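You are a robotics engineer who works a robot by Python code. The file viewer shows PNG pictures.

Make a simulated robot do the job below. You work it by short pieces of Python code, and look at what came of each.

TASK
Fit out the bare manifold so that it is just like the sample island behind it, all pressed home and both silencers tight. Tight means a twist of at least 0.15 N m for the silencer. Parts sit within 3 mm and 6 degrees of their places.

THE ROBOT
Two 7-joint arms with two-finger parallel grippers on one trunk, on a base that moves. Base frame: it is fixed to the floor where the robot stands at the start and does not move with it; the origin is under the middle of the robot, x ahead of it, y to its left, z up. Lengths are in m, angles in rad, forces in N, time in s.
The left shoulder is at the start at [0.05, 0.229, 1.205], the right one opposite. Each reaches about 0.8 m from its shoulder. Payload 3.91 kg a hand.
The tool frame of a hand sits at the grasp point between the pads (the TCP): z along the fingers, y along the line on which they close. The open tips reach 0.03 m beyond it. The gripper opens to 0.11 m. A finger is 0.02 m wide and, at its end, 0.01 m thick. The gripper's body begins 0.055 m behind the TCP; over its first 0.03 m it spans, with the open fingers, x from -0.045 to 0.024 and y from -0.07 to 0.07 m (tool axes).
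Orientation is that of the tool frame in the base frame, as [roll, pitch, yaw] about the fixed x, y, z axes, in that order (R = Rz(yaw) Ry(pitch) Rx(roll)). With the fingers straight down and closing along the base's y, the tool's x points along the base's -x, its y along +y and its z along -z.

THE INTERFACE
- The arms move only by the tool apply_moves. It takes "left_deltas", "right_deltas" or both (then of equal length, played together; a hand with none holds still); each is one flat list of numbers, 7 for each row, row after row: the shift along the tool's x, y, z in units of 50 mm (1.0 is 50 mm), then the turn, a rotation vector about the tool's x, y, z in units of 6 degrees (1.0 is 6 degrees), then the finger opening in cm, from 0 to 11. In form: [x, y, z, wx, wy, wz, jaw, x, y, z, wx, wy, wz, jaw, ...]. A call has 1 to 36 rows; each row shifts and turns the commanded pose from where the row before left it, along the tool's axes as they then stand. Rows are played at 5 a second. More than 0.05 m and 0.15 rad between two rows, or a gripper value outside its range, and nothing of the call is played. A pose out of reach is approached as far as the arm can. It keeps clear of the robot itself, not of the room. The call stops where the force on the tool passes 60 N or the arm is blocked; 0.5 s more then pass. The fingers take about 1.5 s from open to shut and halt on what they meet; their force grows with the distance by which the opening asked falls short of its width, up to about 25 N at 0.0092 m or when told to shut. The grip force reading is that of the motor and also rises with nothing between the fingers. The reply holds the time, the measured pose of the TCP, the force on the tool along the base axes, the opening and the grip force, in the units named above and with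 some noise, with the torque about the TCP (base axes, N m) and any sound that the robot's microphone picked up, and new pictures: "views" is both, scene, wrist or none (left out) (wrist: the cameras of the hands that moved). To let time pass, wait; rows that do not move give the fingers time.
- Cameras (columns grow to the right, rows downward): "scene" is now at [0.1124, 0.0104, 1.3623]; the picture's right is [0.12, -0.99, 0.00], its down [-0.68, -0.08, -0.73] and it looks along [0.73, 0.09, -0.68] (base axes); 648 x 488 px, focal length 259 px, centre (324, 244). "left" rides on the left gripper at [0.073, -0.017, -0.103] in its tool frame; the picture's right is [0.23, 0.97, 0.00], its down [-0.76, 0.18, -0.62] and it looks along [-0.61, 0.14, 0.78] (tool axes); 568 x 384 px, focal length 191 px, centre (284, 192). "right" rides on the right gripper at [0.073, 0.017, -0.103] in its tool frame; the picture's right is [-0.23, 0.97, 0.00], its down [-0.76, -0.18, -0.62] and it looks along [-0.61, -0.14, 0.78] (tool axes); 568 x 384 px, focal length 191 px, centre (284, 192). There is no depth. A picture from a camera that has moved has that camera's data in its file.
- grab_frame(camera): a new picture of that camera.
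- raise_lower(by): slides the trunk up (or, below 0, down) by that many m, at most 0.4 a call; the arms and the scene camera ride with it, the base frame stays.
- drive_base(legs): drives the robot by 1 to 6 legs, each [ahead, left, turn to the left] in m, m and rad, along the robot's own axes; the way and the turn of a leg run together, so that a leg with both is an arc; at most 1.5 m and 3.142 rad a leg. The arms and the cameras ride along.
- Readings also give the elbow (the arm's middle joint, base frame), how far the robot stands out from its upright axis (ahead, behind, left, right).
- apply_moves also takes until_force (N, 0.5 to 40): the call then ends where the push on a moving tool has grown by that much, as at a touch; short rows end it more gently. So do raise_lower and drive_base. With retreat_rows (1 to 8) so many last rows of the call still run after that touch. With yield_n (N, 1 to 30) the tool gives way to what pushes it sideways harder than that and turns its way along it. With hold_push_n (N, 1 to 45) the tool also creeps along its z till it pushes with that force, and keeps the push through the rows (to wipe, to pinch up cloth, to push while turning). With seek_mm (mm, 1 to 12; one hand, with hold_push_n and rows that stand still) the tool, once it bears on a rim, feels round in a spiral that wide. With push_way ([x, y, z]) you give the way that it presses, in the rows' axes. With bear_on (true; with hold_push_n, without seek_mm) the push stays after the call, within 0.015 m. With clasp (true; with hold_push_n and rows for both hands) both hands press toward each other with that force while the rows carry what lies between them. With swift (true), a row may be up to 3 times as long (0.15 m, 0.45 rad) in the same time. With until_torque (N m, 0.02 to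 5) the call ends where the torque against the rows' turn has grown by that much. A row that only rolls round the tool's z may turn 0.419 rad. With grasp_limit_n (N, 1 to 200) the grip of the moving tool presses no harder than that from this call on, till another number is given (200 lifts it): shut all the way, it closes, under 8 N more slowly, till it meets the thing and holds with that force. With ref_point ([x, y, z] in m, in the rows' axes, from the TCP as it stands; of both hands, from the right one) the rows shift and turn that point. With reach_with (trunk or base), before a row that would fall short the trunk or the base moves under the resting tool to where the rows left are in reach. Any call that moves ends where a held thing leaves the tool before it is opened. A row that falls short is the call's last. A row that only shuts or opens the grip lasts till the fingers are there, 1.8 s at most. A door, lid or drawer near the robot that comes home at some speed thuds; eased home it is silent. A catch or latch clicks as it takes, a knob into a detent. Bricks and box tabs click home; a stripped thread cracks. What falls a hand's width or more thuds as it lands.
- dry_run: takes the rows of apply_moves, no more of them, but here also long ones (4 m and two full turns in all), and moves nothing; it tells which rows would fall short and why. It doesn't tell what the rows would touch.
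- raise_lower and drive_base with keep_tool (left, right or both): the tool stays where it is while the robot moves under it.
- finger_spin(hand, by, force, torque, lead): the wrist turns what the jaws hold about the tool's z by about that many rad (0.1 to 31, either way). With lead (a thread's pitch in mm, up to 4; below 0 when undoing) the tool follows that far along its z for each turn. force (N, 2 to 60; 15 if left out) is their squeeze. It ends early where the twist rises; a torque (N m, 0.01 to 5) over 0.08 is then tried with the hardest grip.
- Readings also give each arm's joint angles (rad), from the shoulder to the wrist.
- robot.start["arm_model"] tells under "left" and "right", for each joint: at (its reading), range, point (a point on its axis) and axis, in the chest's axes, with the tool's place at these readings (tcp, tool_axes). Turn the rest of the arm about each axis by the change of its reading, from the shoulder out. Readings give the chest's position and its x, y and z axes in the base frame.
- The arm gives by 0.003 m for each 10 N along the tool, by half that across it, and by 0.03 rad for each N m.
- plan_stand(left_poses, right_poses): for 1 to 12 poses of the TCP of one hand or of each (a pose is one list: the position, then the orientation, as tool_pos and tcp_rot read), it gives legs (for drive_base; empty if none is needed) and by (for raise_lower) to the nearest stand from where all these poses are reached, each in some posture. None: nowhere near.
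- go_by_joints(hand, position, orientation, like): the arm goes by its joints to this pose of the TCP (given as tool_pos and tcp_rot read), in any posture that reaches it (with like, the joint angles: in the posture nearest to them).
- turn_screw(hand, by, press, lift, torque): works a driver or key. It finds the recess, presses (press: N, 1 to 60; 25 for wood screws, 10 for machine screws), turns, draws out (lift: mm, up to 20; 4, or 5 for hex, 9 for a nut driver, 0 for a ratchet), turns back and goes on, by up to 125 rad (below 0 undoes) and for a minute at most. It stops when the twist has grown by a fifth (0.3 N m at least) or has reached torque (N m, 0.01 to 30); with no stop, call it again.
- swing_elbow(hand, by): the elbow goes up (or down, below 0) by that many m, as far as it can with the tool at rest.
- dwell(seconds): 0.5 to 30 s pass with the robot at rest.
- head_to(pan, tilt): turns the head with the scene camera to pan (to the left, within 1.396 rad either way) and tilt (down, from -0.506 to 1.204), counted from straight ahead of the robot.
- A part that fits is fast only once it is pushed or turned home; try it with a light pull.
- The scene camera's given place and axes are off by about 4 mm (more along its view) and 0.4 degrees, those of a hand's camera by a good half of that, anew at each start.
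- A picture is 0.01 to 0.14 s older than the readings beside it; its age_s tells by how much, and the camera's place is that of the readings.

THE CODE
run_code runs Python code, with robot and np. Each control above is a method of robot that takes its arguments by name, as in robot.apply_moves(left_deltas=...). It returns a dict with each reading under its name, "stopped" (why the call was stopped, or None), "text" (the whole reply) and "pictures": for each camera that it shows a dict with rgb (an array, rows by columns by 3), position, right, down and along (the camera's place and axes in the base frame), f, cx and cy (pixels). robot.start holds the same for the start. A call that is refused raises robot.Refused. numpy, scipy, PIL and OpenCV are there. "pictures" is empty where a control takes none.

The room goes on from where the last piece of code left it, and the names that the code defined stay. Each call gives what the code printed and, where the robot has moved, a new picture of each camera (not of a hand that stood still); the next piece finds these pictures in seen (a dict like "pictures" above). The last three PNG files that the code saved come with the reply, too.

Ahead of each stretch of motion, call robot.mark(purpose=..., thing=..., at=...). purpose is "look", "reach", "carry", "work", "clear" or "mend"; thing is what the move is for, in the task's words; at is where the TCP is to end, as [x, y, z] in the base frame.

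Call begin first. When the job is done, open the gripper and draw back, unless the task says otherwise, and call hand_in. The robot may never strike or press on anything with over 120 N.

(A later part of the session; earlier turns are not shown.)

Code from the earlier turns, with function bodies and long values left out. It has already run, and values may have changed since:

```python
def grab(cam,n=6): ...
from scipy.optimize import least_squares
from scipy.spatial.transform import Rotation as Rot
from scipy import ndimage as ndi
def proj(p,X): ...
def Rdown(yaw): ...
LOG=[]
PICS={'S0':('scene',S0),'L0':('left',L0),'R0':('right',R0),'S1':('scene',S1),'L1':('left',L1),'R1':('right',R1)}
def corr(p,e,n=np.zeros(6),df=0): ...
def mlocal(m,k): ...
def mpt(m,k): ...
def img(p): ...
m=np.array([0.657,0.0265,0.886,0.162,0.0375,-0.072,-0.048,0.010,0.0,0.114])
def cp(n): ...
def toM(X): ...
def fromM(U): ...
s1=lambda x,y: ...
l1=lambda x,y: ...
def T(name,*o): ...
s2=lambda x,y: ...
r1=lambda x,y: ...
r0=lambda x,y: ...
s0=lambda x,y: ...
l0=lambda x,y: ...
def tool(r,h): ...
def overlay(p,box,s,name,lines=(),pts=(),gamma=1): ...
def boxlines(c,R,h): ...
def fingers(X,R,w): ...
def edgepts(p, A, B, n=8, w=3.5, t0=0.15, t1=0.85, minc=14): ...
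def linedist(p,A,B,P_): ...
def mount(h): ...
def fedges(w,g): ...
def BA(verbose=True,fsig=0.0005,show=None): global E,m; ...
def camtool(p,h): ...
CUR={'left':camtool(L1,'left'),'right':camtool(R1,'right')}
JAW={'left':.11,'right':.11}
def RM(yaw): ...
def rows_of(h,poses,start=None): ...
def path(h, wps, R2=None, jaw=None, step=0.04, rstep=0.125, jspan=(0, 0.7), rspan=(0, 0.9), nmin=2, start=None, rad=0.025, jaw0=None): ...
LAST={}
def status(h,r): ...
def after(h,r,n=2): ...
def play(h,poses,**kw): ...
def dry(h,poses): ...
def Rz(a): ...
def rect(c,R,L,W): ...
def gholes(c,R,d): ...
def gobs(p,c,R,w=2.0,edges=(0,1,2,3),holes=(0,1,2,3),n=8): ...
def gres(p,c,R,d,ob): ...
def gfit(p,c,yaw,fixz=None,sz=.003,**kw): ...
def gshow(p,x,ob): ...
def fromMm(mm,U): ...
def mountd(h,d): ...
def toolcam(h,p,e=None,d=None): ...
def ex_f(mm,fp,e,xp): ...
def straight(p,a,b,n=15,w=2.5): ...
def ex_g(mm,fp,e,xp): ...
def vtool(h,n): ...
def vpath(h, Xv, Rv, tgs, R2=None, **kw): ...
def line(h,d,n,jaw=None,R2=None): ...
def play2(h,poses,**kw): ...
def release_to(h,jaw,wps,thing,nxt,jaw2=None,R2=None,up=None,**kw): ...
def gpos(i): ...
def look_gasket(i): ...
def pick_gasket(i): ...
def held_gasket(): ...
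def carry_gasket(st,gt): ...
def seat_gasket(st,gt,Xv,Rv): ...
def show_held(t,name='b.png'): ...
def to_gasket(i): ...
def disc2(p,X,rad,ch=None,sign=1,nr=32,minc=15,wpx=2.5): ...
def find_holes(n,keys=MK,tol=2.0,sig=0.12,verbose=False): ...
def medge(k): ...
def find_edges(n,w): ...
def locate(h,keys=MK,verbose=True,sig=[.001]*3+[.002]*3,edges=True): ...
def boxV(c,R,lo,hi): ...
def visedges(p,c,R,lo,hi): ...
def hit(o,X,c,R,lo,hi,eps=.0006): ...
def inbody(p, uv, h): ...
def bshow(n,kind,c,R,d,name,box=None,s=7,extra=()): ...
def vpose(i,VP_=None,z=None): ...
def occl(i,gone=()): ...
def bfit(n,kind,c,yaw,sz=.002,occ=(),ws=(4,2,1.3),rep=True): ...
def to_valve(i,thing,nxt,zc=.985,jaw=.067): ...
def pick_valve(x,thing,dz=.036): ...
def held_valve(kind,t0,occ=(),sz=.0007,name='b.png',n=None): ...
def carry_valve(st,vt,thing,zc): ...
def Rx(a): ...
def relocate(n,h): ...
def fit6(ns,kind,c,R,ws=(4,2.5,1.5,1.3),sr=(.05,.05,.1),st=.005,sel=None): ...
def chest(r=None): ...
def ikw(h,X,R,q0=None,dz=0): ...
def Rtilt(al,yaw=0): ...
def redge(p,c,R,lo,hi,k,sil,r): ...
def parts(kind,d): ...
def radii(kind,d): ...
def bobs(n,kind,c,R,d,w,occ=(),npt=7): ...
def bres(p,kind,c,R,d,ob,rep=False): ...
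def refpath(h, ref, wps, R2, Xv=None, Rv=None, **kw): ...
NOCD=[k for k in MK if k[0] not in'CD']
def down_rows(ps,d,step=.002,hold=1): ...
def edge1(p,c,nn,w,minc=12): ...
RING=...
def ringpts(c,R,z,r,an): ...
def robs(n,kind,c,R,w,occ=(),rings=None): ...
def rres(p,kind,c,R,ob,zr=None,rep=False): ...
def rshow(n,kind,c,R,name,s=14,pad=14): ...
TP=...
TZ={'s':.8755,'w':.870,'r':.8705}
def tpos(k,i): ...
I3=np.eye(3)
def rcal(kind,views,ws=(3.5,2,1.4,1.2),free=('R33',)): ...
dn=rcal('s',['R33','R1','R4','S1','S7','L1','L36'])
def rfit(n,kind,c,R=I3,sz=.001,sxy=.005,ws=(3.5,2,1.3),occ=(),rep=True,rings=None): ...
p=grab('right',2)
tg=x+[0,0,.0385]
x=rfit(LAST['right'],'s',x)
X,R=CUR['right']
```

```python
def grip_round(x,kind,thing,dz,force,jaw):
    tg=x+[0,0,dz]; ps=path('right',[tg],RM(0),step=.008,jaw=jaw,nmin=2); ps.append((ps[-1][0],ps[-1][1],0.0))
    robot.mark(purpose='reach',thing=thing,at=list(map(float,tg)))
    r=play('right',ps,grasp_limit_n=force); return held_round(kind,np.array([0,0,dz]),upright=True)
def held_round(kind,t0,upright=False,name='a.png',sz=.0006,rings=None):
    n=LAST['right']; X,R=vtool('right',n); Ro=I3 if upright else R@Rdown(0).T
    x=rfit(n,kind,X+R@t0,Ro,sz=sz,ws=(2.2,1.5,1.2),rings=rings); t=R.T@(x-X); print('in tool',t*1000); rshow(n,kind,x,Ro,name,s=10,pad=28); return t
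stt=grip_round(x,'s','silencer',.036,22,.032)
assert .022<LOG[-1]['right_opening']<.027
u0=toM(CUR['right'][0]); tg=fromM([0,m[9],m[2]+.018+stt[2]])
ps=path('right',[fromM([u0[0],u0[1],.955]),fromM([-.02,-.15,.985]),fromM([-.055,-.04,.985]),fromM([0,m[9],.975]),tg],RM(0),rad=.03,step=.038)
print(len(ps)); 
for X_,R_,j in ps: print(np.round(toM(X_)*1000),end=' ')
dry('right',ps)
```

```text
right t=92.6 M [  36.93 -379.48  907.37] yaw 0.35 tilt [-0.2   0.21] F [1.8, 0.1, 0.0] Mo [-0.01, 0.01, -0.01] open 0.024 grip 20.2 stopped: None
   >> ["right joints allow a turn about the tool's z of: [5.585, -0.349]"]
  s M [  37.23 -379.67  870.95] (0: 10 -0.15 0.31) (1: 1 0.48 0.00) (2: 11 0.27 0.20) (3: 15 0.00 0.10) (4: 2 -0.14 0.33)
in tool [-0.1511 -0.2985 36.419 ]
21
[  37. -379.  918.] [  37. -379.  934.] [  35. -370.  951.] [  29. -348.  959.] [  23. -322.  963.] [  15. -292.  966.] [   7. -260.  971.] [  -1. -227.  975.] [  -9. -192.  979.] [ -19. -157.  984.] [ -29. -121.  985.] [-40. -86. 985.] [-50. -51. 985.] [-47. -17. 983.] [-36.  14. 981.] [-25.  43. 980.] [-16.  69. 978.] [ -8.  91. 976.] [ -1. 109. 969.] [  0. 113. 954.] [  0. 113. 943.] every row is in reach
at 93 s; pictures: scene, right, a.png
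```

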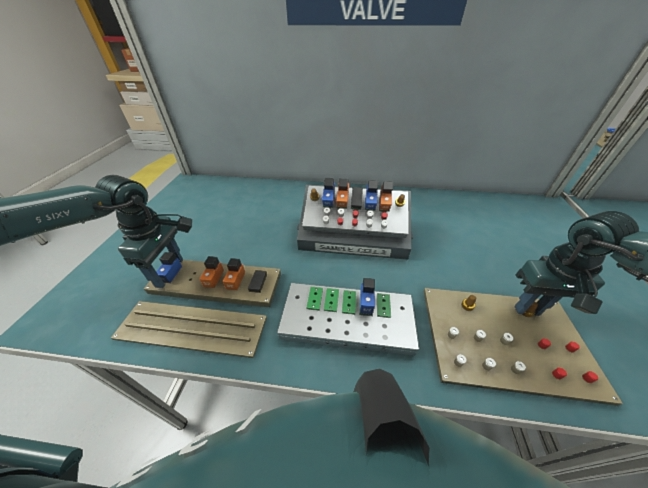

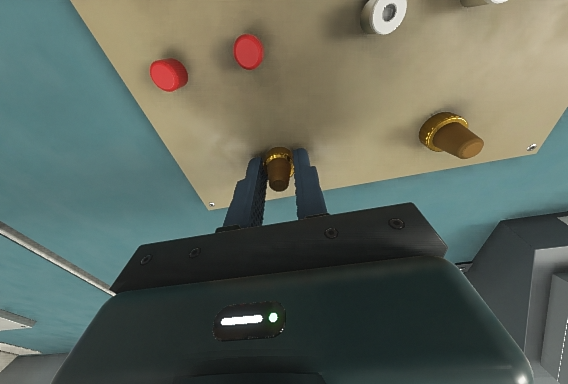

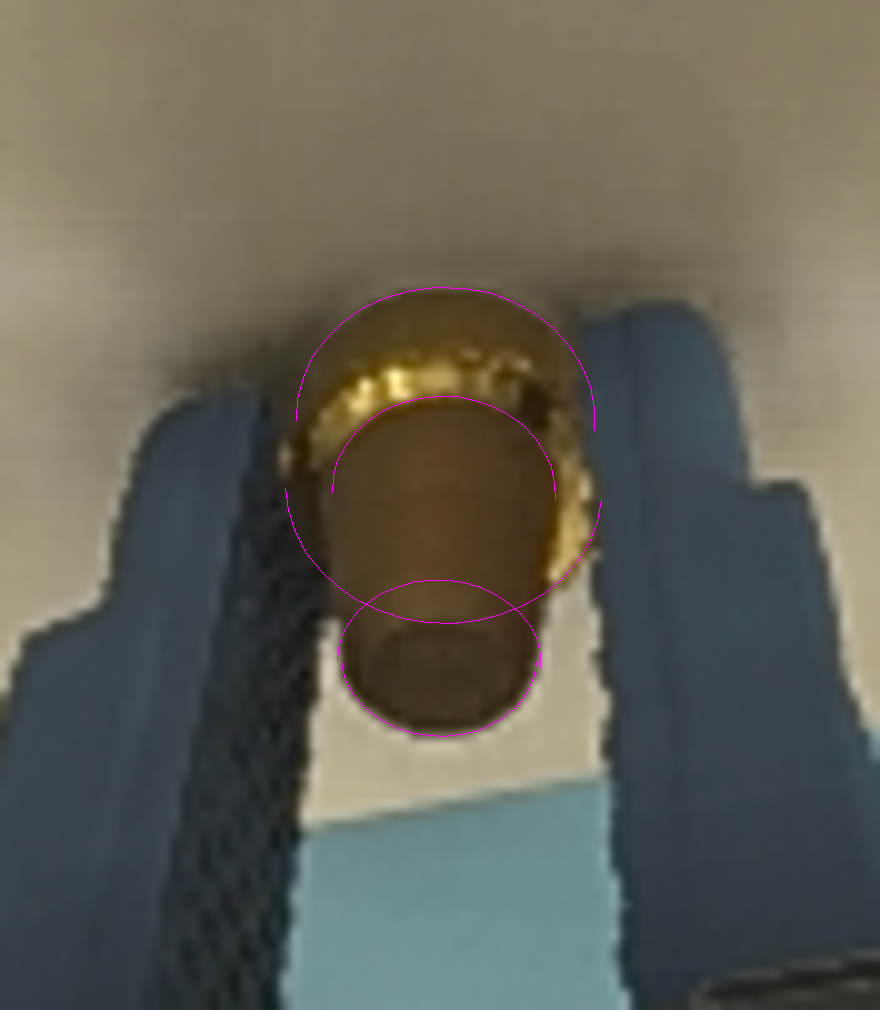

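```python
robot.mark(purpose='carry',thing='silencer',at=list(map(float,tg)))
r=play('right',ps); print('aim',np.round(toM(tg)*1000,2))
Xv,Rv,oh=locate('right',NOCD); print([o[1] for o in oh])
t2=held_round('s',stt)
p=cp(LAST['right']); overlay(p,(170,20,400,210),6,'b.png',pts=[mpt(m,k) for k in NOCD if (mpt(m,k)-p['position'])@p['along']>.02])
```

```text
right t=97.2 M [ -0.38 112.26 939.3 ] yaw -0.23 tilt [ 0.05 -0.36] F [-0.4, 0.2, -0.6] Mo [-0.01, -0.05, 0.04] open 0.024 grip 20.6 stopped: None
   >> ["right joints allow a turn about the tool's z of: [5.061, -1.222]"]
aim [  0.   112.78 943.29]
 located R43 11 holes rms 0.14 [('back', 10, -0.23), ('front', 30, -0.43), ('right', 30, -0.01), ('left', 21, 0.06)] M [ -1.53 112.18 938.27] vs kin [-1.15 -0.08 -1.04] rot [-0.2 -3.5 -1.2]
[('A', 0), ('A', 1), ('A', 2), ('A', 3), ('A', 4), ('B', 0), ('B', 1), ('B', 2), ('B', 3), ('B', 4), ('S', 1)]
  s M [ -1.27 111.66 901.9 ] (0: 10 -0.07 0.23) (1: 1 0.31 0.00) (2: 11 0.27 0.44) (3: 15 -0.05 0.14) (4: 7 0.20 0.33)
in tool [-0.2021 -0.268  36.3751]
at 97 s; pictures: scene, right, a.png, b.png
```

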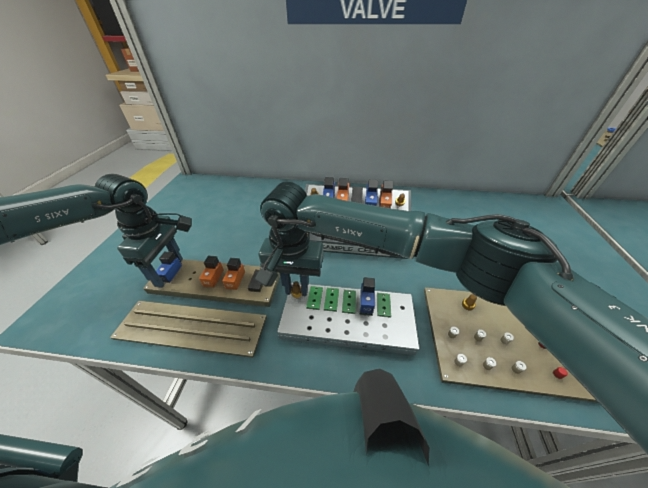

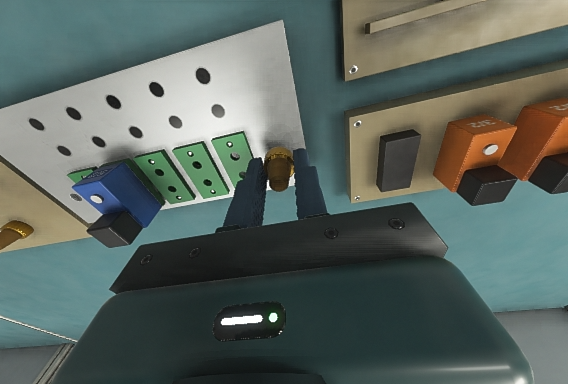

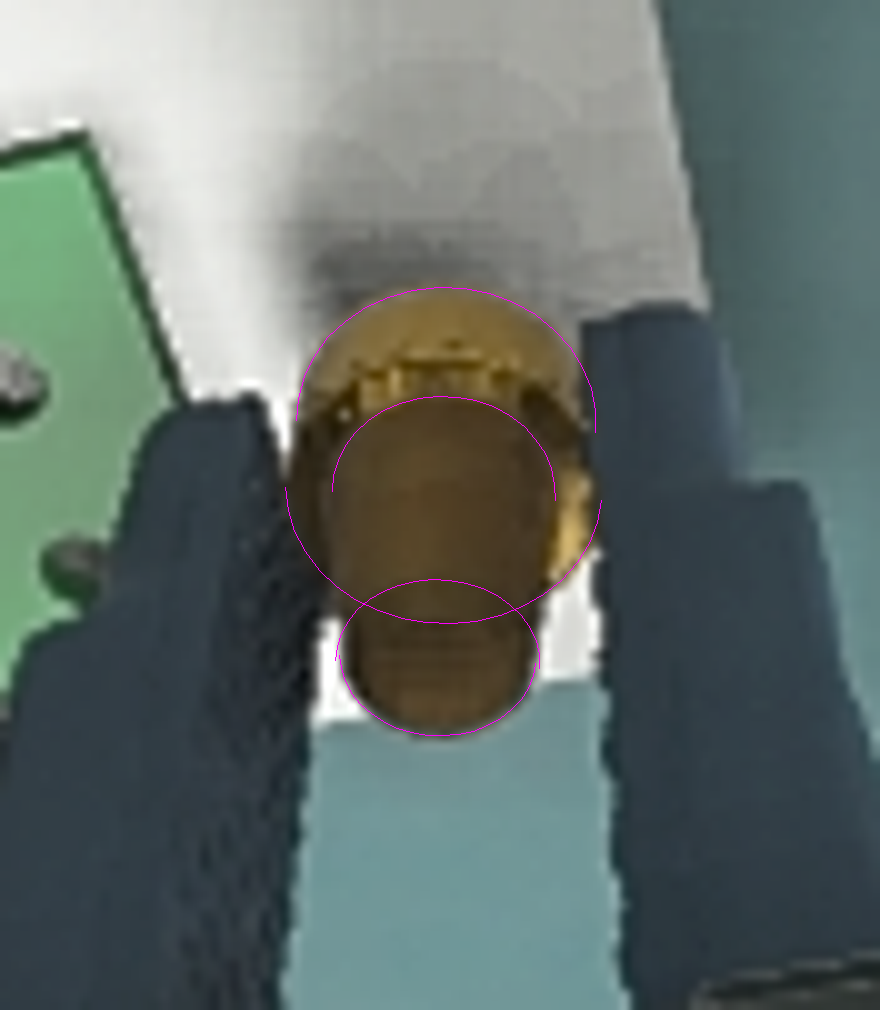

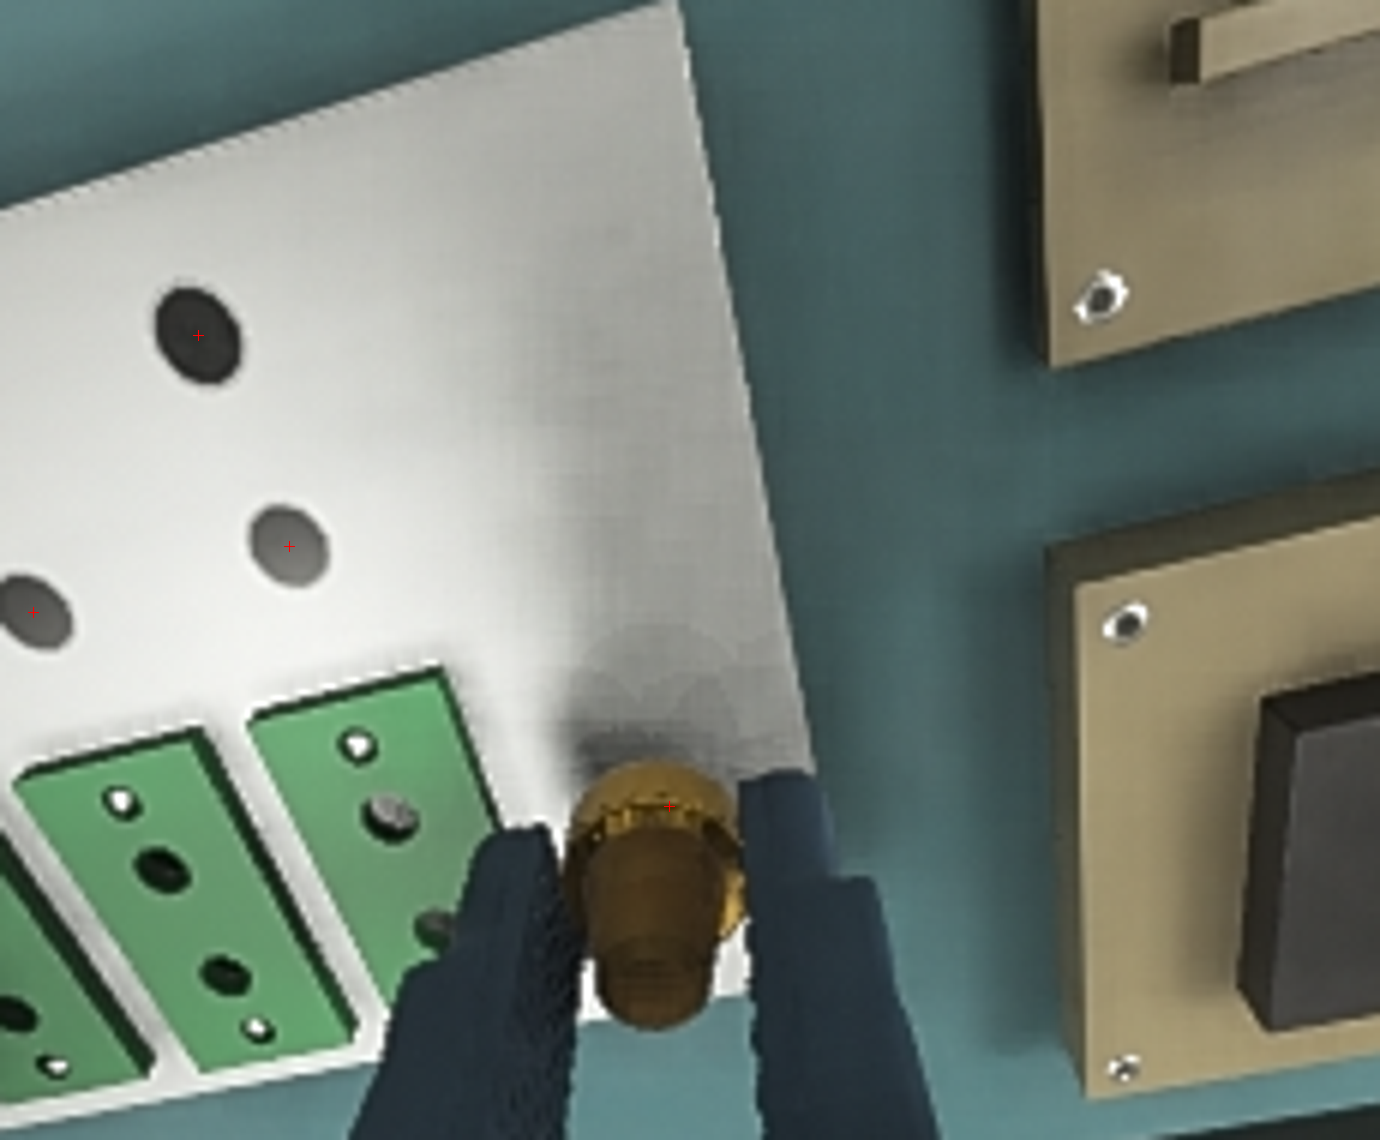

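```python
Xv,Rv,oh=locate('right',NOCD,edges=False)
stt=(stt+t2)/2*[1,.5,1]
cs=Xv+Rv@stt; print(np.round(toM(cs)*1000,2))
tg=Xv+fromM([0,m[9],cs[2]-.001])-cs
ps=down_rows(vpath('right',Xv,Rv,[tg],RM(0),step=.003),.012,step=.0015)
robot.mark(purpose='work',thing='silencer',at=list(map(float,ps[-1][0])))
r=play('right',ps,until_force=4)
Xv,Rv,oh=locate('right',NOCD,edges=False); t2=held_round('s',stt)
```

```text
located R43 10 holes rms 0.03 [] M [ -1.59 112.32 938.59] vs kin [-1.22  0.07 -0.72] rot [ 1.4 -0.4 -0.4]
[ -1.46 112.01 902.19]
right t=99.6 M [  0.94 113.72 929.96] yaw 0.12 tilt [-0.09 -0.2 ] F [0.6, -0.5, -0.5] Mo [0.05, -0.05, 0.01] open 0.024 grip 20.4 stopped: stopped in row 9 (right hand): the force on the tool changed by as much as was asked; the commanded pose now lies on the row's line, as far along as the tool got
   >> ["right joints allow a turn about the tool's z of: [5.061, -1.222]", "stopped in row 9 (right hand): the force on the tool changed by as much as was asked; the commanded pose now lies on the row's line, as far along as the tool got"]
 located R44 10 holes rms 0.03 [] M [  0.1  113.16 929.99] vs kin [-0.85 -0.56  0.03] rot [ 0.3 -0.3  1. ]
  s M [  0.19 112.82 893.56] (0: 9 -0.19 0.24) (1: 1 0.51 0.00) (2: 12 0.63 0.65) (3: 15 0.02 0.21) (4: 10 0.12 0.26)
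in tool [-0.0518 -0.2173 36.4366]
at 100 s; pictures: scene, right, a.png
```

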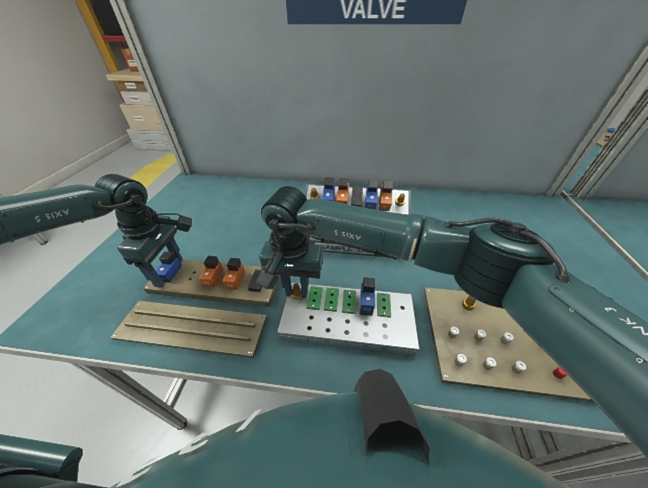

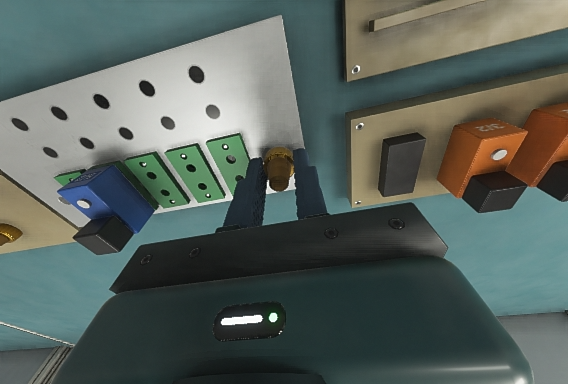

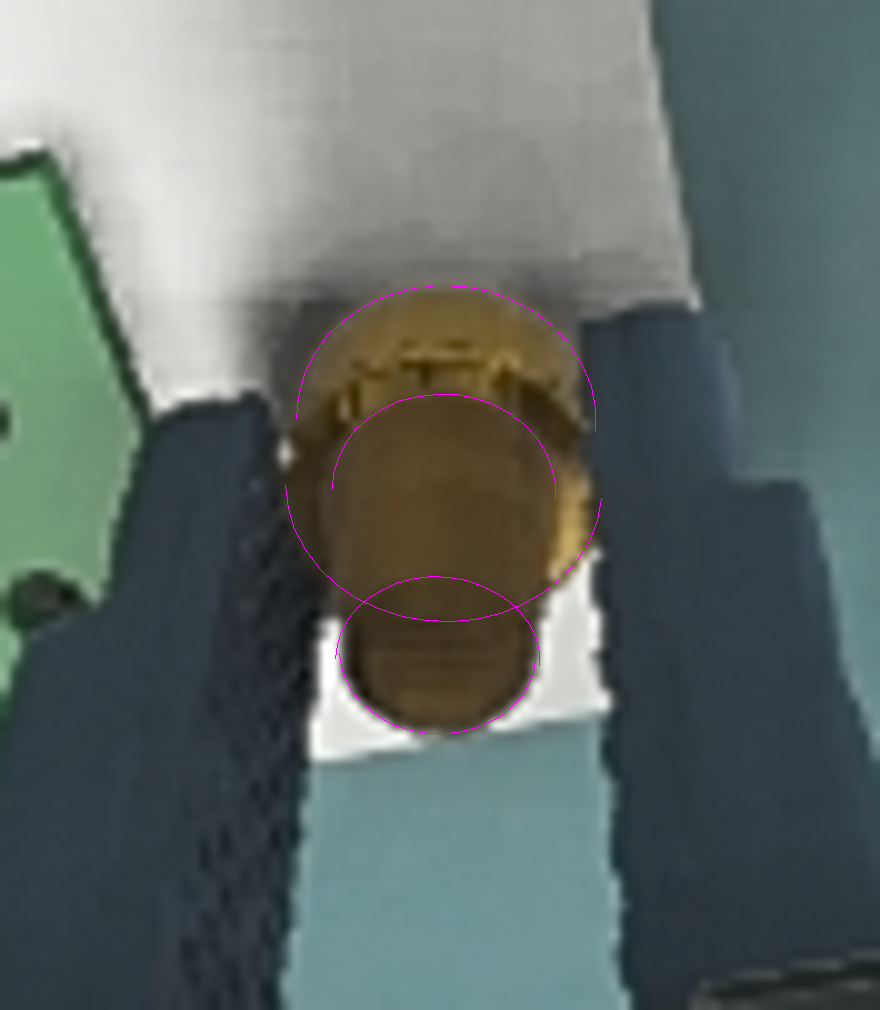

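```python
robot.mark(purpose='work',thing='silencer',at=list(map(float,CUR['right'][0]-[0,0,.0015])))
r=robot.finger_spin(hand='right',by=6.28,force=15,torque=0.22,lead=1.5)
after('right',r); JAW['right']=r['right_opening']; print(r['right_joint angles'])
Xv,Rv,oh=locate('right',NOCD,edges=False)
x=rfit(LAST['right'],'s',fromM([0,m[9],.8922]),sz=.003,sxy=.0003); print('in tool',Rv.T@(x-Xv)*1000); rshow(LAST['right'],'s',x,I3,'a.png',s=10,pad=28)
```

```text
right t=117.2 M [  0.91 113.5  927.74] yaw -179.97 tilt [-0.13 -0.23] F [0.4, 0.0, 0.7] Mo [0.01, 0.01, -0.01] open 0.0382 grip 0.0 stopped: None
   >> ['fingers rolled: 6.283', 'strokes: 3']
[1.271, -0.14, -1.45, 1.199, -1.909, 1.614, 1.319]
 located R45 7 holes rms 0.03 [] M [  0.87 112.87 928.71] vs kin [-0.04 -0.63  0.97] rot [-0.6  0.1 -0.7]
  s M [ -0.21 113.01 892.43] (0: 13 -0.14 0.16) (1: 8 0.21 0.20) (2: 10 0.57 0.36) (3: 15 -0.03 0.08) (4: 6 -0.06 0.52)
in tool [-1.1332 -0.3156 36.2776]
at 117 s; pictures: scene, right, a.png
```

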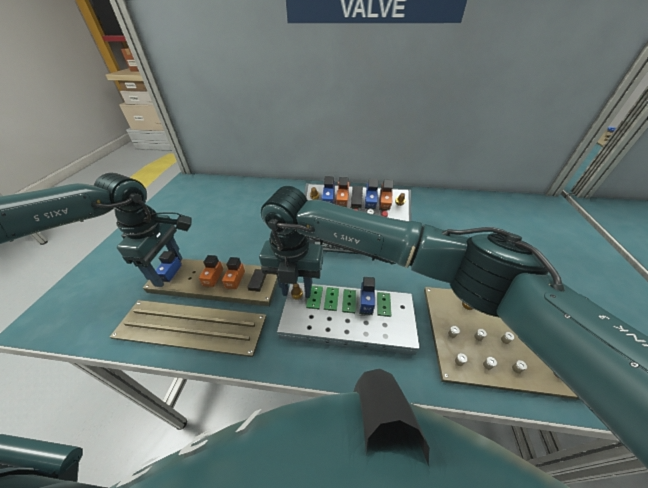

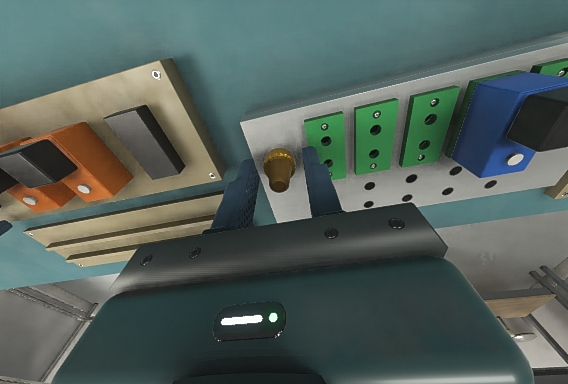

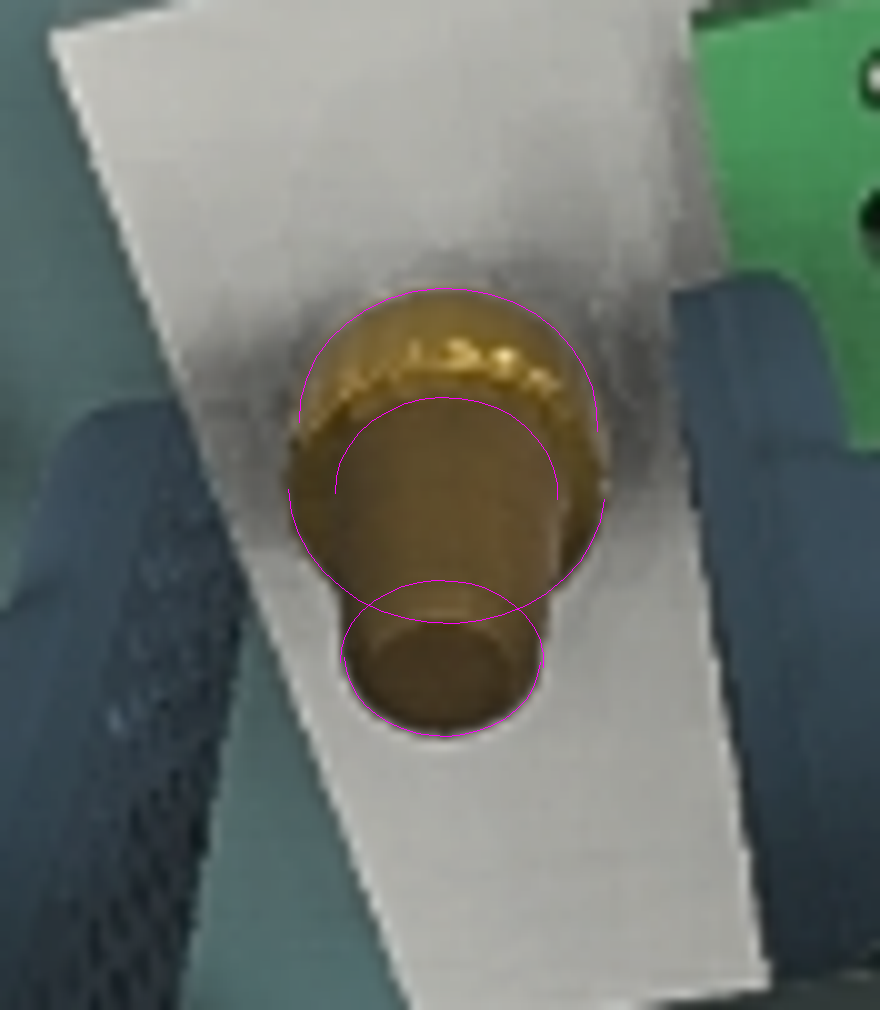

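```python
robot.mark(purpose='work',thing='silencer',at=list(map(float,CUR['right'][0]-[0,0,.0033])))
r=robot.finger_spin(hand='right',by=28,force=15,torque=0.22,lead=0.9)
after('right',r); JAW['right']=r['right_opening']; print(r['right_joint angles'])
Xv,Rv,oh=locate('right',NOCD)
x=rfit(LAST['right'],'s',fromM([0,m[9],.8895]),sz=.003,sxy=.0002); print('in tool',Rv.T@(x-Xv)*1000); rshow(LAST['right'],'s',x,I3,'a.png',s=10,pad=28)
```

```text
right t=178.4 M [  1.26 114.04 924.84] yaw 99.88 tilt [ 0.23 -0.56] F [-0.1, 0.1, -0.9] Mo [0.0, 0.0, 0.05] open 0.0582 grip 0.1 stopped: None
   >> ['fingers rolled: 17.104', 'strokes: 6']
[1.368, -0.14, -1.592, 1.187, -1.756, 1.513, 2.737]
 located R46 4 holes rms 0.05 [('back', 23, -0.01), ('front', 30, -0.03), ('left', 18, 0.03)] M [  0.12 112.61 925.11] vs kin [-1.14 -1.43  0.27] rot [ 0.7 -0.4  0. ]
  s M [ -0.06 112.75 889.56] (0: 13 -0.03 0.30) (1: 7 1.66 0.97) (2: 13 0.30 0.37) (3: 15 -0.02 0.17) (4: 7 -0.25 0.31)
in tool [-0.429  -0.0654 35.5445]
at 178 s; pictures: scene, right, a.png
```

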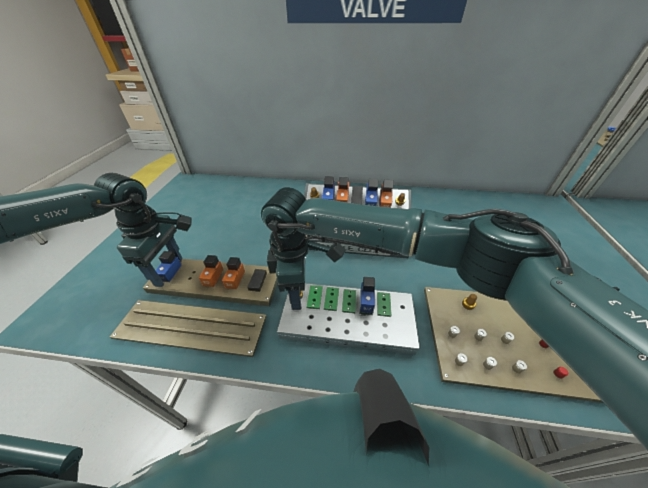

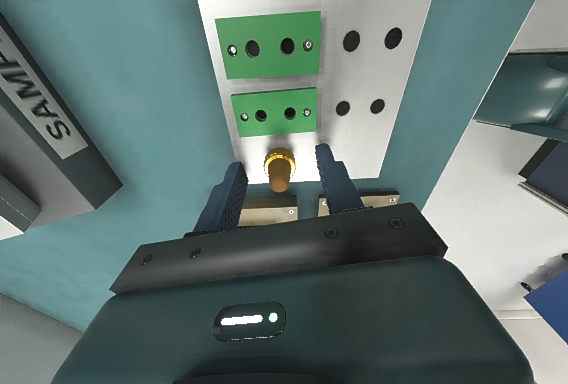

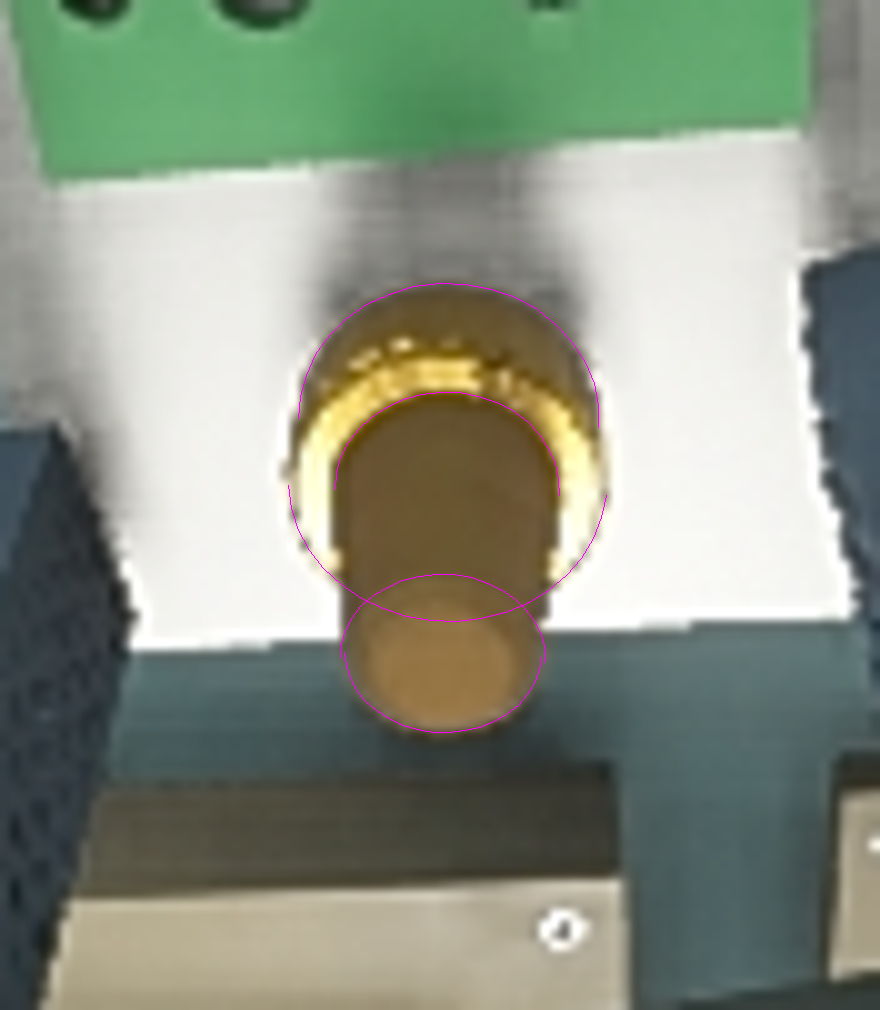

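```python
print(LOG[-1]['text']); print({k:v for k,v in LOG[-1].items() if k not in('text','pictures') and not k.startswith(('left','right'))})
print(LOG[-2]['text'][-300:])
```

```text
clock: 178.4
left_tool_pos: [0.6126, 0.466, 0.9186]
left_tcp_rot: [3.141, 0.017, -1.412]
left_wrist_force: [-0.7, -0.6, -0.7]
left_mean force: [0.02, 0.25, -0.1]
left_moment: [0.01, 0.0, 0.01]
left_opening: 0.0709
left_finger_force: 0.2
left_joint angles: [1.52, 1.169, -1.796, 1.492, -1.587, 1.306, -1.241]
left_elbow: [0.3278, 0.4915, 1.1895]
right_tool_pos: [0.6299, 0.1466, 0.9249]
right_tcp_rot: [3.133, -0.007, -1.244]
right_wrist_force: [-0.1, 0.1, -0.9]
right_mean force: [0.15, 0.16, 0.35]
right_moment: [0.0, 0.0, 0.05]
right_opening: 0.0582
right_finger_force: 0.1
right_joint angles: [1.368, -0.14, -1.592, 1.187, -1.756, 1.513, 2.737]
right_elbow: [0.59, -0.1481, 1.1358]
trunk travel left (down, up): [-0.421, 0.082]
robot x, y, heading: [0.2202, -0.0399, 0.161]
stands out: [0.525, 0.295, 0.566, 0.295]
chest position: [0.22, -0.0402, 1.202]
chest axes: [[0.9873, 0.1588, 0.0], [-0.1588, 0.9873, 0.0], [0.0, 0.0, 1.0]]
head pan, tilt: [0.124, 0.75]
fingers rolled: 17.104
strokes: 6
{'stopped': None, 'clock': 178.4, 'trunk travel left (down, up)': [-0.421, 0.082], 'robot x, y, heading': [0.2202, -0.0399, 0.161], 'stands out': [0.525, 0.295, 0.566, 0.295], 'chest position': [0.22, -0.0402, 1.202], 'chest axes': [[0.9873, 0.1588, 0.0], [-0.1588, 0.9873, 0.0], [0.0, 0.0, 1.0]], 'head pan, tilt': [0.124, 0.75], 'fingers rolled': 17.104, 'strokes': 6}
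el left (down, up): [-0.423, 0.08]
robot x, y, heading: [0.2202, -0.0399, 0.161]
stands out: [0.536, 0.295, 0.566, 0.295]
chest position: [0.22, -0.0402, 1.202]
chest axes: [[0.9873, 0.1588, 0.0], [-0.1588, 0.9873, 0.0], [0.0, 0.0, 1.0]]
head pan, tilt: [0.124, 0.75]
fingers rolled: 6.283
strokes: 3
at 178 s; pictures: none, as the robot has not moved
```

```python
robot.mark(purpose='work',thing='silencer',at=list(map(float,CUR['right'][0])))
r=robot.finger_spin(hand='right',by=8,force=15,torque=0.22,lead=0.2)
after('right',r); JAW['right']=r['right_opening']; print(r['right_joint angles']); print(r['text'][-400:])
Xv,Rv,oh=locate('right',NOCD)
x=rfit(LAST['right'],'s',fromM([0,m[9],.8892]),sz=.003,sxy=.0002); print('in tool',Rv.T@(x-Xv)*1000); rshow(LAST['right'],'s',x,I3,'a.png',s=10,pad=28)
```

```text
right t=208.0 M [  3.49 113.29 925.3 ] yaw 154.15 tilt [ 0.41 -0.45] F [0.0, -0.2, -0.3] Mo [-0.02, 0.01, -0.01] open 0.0576 grip 0.0 stopped: the twist at the wrist rose to the torque asked for
   >> ['fingers rolled: 2.269', 'strokes: 3', 'stopped: the twist at the wrist rose to the torque asked for']
[1.41, -0.141, -1.648, 1.183, -1.689, 1.471, 1.794]
ow: [0.591, -0.148, 1.1547]
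trunk travel left (down, up): [-0.421, 0.082]
robot x, y, heading: [0.2202, -0.0399, 0.161]
stands out: [0.525, 0.295, 0.566, 0.295]
chest position: [0.22, -0.0403, 1.202]
chest axes: [[0.9873, 0.1588, 0.0], [-0.1588, 0.9873, 0.0], [0.0, 0.0, 1.0]]
head pan, tilt: [0.124, 0.75]
fingers rolled: 2.269
strokes: 3
stopped: the twist at the wrist rose to the torque asked for
 located R47 7 holes rms 0.10 [('back', 25, 0.08), ('front', 22, 0.13), ('left', 23, 0.02)] M [  0.4  112.91 925.84] vs kin [-3.09 -0.38  0.54] rot [-1.2  1.5  0.6]
  s M [ -0.04 112.83 889.13] (0: 13 -0.05 0.26) (1: 8 0.33 0.18) (2: 9 0.61 0.33) (3: 15 -0.05 0.35) (4: 8 -0.18 0.28)
in tool [-0.1496 -0.149  36.7165]
at 208 s; pictures: scene, right, a.png
```

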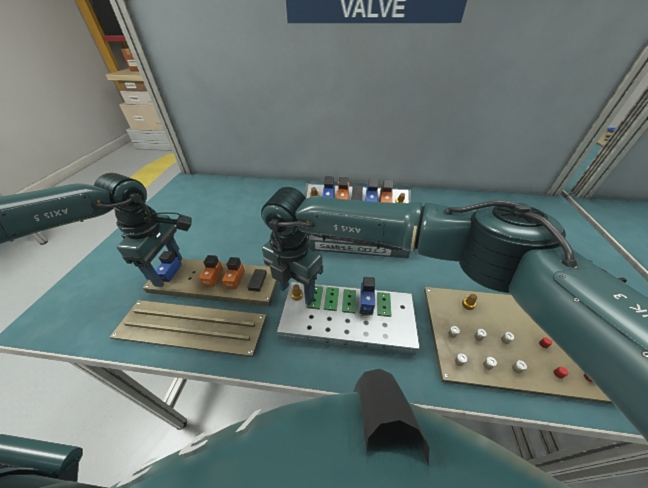

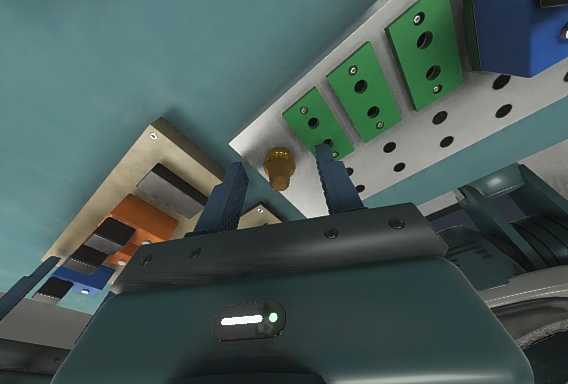

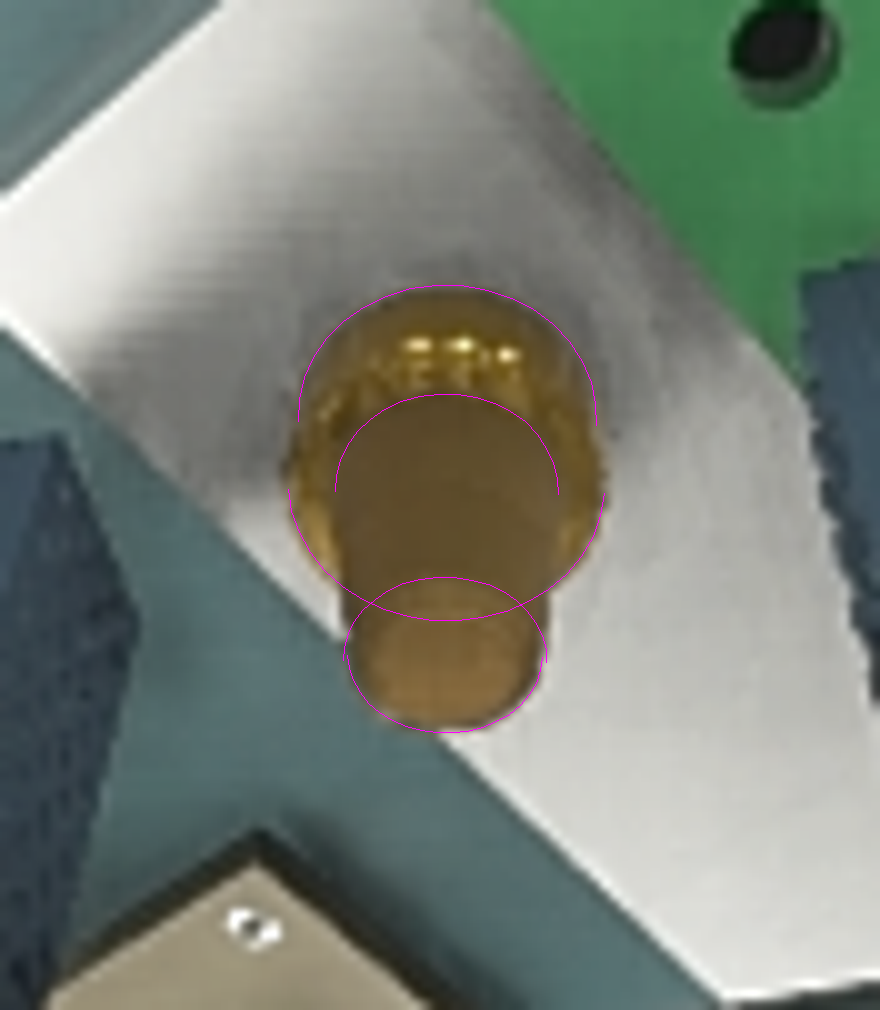

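```python
def path(h,wps,R2=None,jaw=None,step=.04,rstep=.125,jspan=(0,.7),rspan=(0,.9),nmin=2,start=None,rad=.025,jaw0=None,rv=None,first=0):
    X,R=CUR[h] if start is None else start; R2=R if R2 is None else R2; j0=JAW[h] if jaw0 is None else jaw0; jaw=j0 if jaw is None else jaw
    W=[X]+[np.array(w,float) for w in wps]; pts=[W[0]]
    for a,b,c in zip(W,W[1:],W[2:]):
        la,lc_=np.linalg.norm(a-b),np.linalg.norm(c-b); p0=b+(a-b)/la*min(rad,la*.5); p1=b+(c-b)/lc_*min(rad,lc_*.5)
        pts+=[(1-t)**2*p0+2*t*(1-t)*b+t*t*p1 for t in np.linspace(0,1,9)]
    pts=np.array(pts+[W[-1]]); s=np.r_[0,np.cumsum(np.linalg.norm(np.diff(pts,axis=0),axis=1)+1e-9)]
    roll=0 if rv is None else rv
    r2=Rot.from_matrix((R@Rz(roll)).T@R2).as_rotvec(); tot=np.linalg.norm(r2)+abs(roll)
    for n in range(nmin,37):
        t=np.arange(n+1)/n; e=.3*t+.7*(3*t*t-2*t**3); er=np.clip((t-rspan[0])/(rspan[1]-rspan[0]),0,1); k=.4 if rv is None else .12; er=(1-k)*er+k*(3*er*er-2*er**3)
        if first: e[1:]=np.maximum(e[1:],first/s[-1]+(1-first/s[-1])*(e[1:]-e[1])/(1-e[1]))
        if np.diff(e).max()*s[-1]<=step and np.diff(er).max()*tot<=rstep: break
    ej=np.clip((t-jspan[0])/(jspan[1]-jspan[0]),0,1)
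    return [(np.array([np.interp(e[i]*s[-1],s,pts[:,k]) for k in range(3)]),R@Rz(roll*er[i])@Rot.from_rotvec(r2*er[i]).as_matrix(),j0+(jaw-j0)*ej[i]) for i in range(1,n+1)]
def unwind(h,R2):
    # roll about the tool's z that brings the wrist back to the unwound side
    R=CUR[h][1]; M=R.T@R2; a=np.arctan2(M[1,0],M[0,0]); q7=LOG[-1][h+'_joint angles'][6]
    return min((a,a-2*np.pi,a+2*np.pi),key=lambda b:abs(q7+b+1.8))
u0=toM(CUR['right'][0]); g=toM(tpos('s',0)); tg=fromM([g[0],g[1],.912]); a=unwind('right',RM(0)); print(a)
ps=path('right',[fromM([u0[0],u0[1],.992]),fromM([g[0],g[1],.992]),tg],RM(0),jaw=.036,jspan=(.25,.7),rv=a,rspan=(.04,.92),rstep=.145,rad=.03,first=.006)
print(len(ps)); dry('right',ps)
robot.mark(purpose='reach',thing='second silencer',at=list(map(float,tg)))
r=play('right',ps)
x=rfit(LAST['right'],'s',tpos('s',0)); X,R=CUR['right']; print('in tool',R.T@(x-X)*1000); rshow(LAST['right'],'s',x,I3,'a.png',s=10,pad=30)
```

```text
-3.5927210000955143
30
every row is in reach
right t=214.3 M [  33.28 -258.61  913.38] yaw 0.20 tilt [ 0.19 -0.09] F [-0.4, -1.5, 0.1] Mo [-0.01, 0.01, -0.01] open 0.0362 grip 0.1 stopped: None
   >> ["right joints allow a turn about the tool's z of: [5.236, -0.698]"]
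  s M [  36.58 -259.35  871.14] (0: 11 -0.03 0.36) (1: 8 -0.50 0.64) (2: 11 0.36 0.22) (3: 15 -0.01 0.08) (4: 6 0.21 0.54)
in tool [-3.4468 -0.7081 42.2372]
at 214 s; pictures: scene, right, a.png
```

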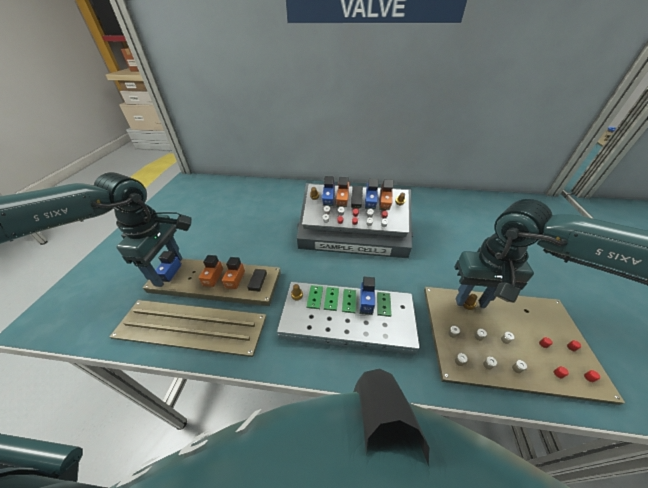

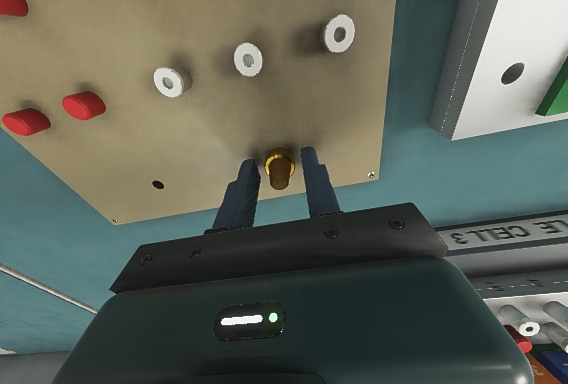

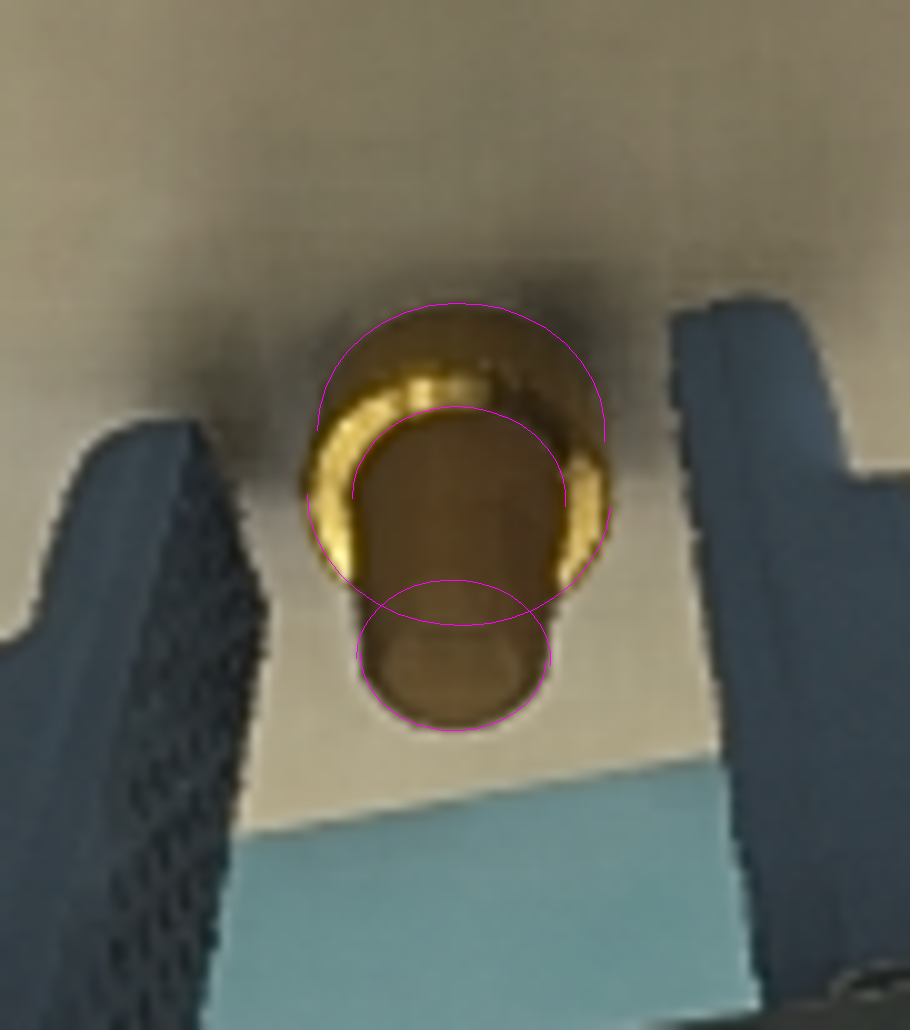

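```python
stt=grip_round(x,'s','second silencer',.036,22,.032)
assert .022<LOG[-1]['right_opening']<.027 and abs(stt[0])<.0012 and .0345<stt[2]<.0378
u0=toM(CUR['right'][0]); tg=fromM([0,-m[9],m[2]+.019+stt[2]])
ps=path('right',[fromM([u0[0],u0[1],.958]),fromM([0,-m[9],.965]),tg],RM(0),rad=.022,step=.036)
robot.mark(purpose='carry',thing='second silencer',at=list(map(float,tg)))
r=play('right',ps); print('aim',np.round(toM(tg)*1000,2))
Xv,Rv,oh=locate('right',NOCD,edges=False); t2=held_round('s',stt,name='b.png')
```

```text
right t=215.5 M [  36.09 -259.56  906.92] yaw -0.31 tilt [-0.07 -0.07] F [-0.5, -1.4, 0.7] Mo [0.0, 0.01, 0.01] open 0.0238 grip 20.0 stopped: None
   >> ["right joints allow a turn about the tool's z of: [5.236, -0.698]"]
  s M [  35.71 -259.74  870.8 ] (0: 10 -0.08 0.22) (1: 1 0.40 0.00) (2: 13 0.18 0.27) (3: 15 -0.01 0.06) (4: 3 -0.28 0.50)
in tool [ 0.4099 -0.1359 36.1225]
right t=217.5 M [  -0.63 -113.08  944.38] yaw 0.17 tilt [0.1 0.3] F [0.2, -0.8, -1.0] Mo [0.04, -0.01, -0.01] open 0.0238 grip 20.2 stopped: None
   >> ["right joints allow a turn about the tool's z of: [4.887, -1.047]"]
aim [  -0.   -112.78  944.  ]
 located R50 5 holes rms 0.02 [] M [  -1.85 -113.22  944.8 ] vs kin [-1.22 -0.14  0.43] rot [ 0.2  0.7 -0.5]
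  s M [  -2.05 -113.17  908.35] (0: 10 -0.09 0.19) (1: 1 0.16 0.00) (2: 12 0.30 0.23) (3: 15 -0.04 0.19) (4: 3 0.11 0.39)
in tool [ 0.1491 -0.1609 36.4535]
at 217 s; pictures: scene, right, a.png, b.png
```

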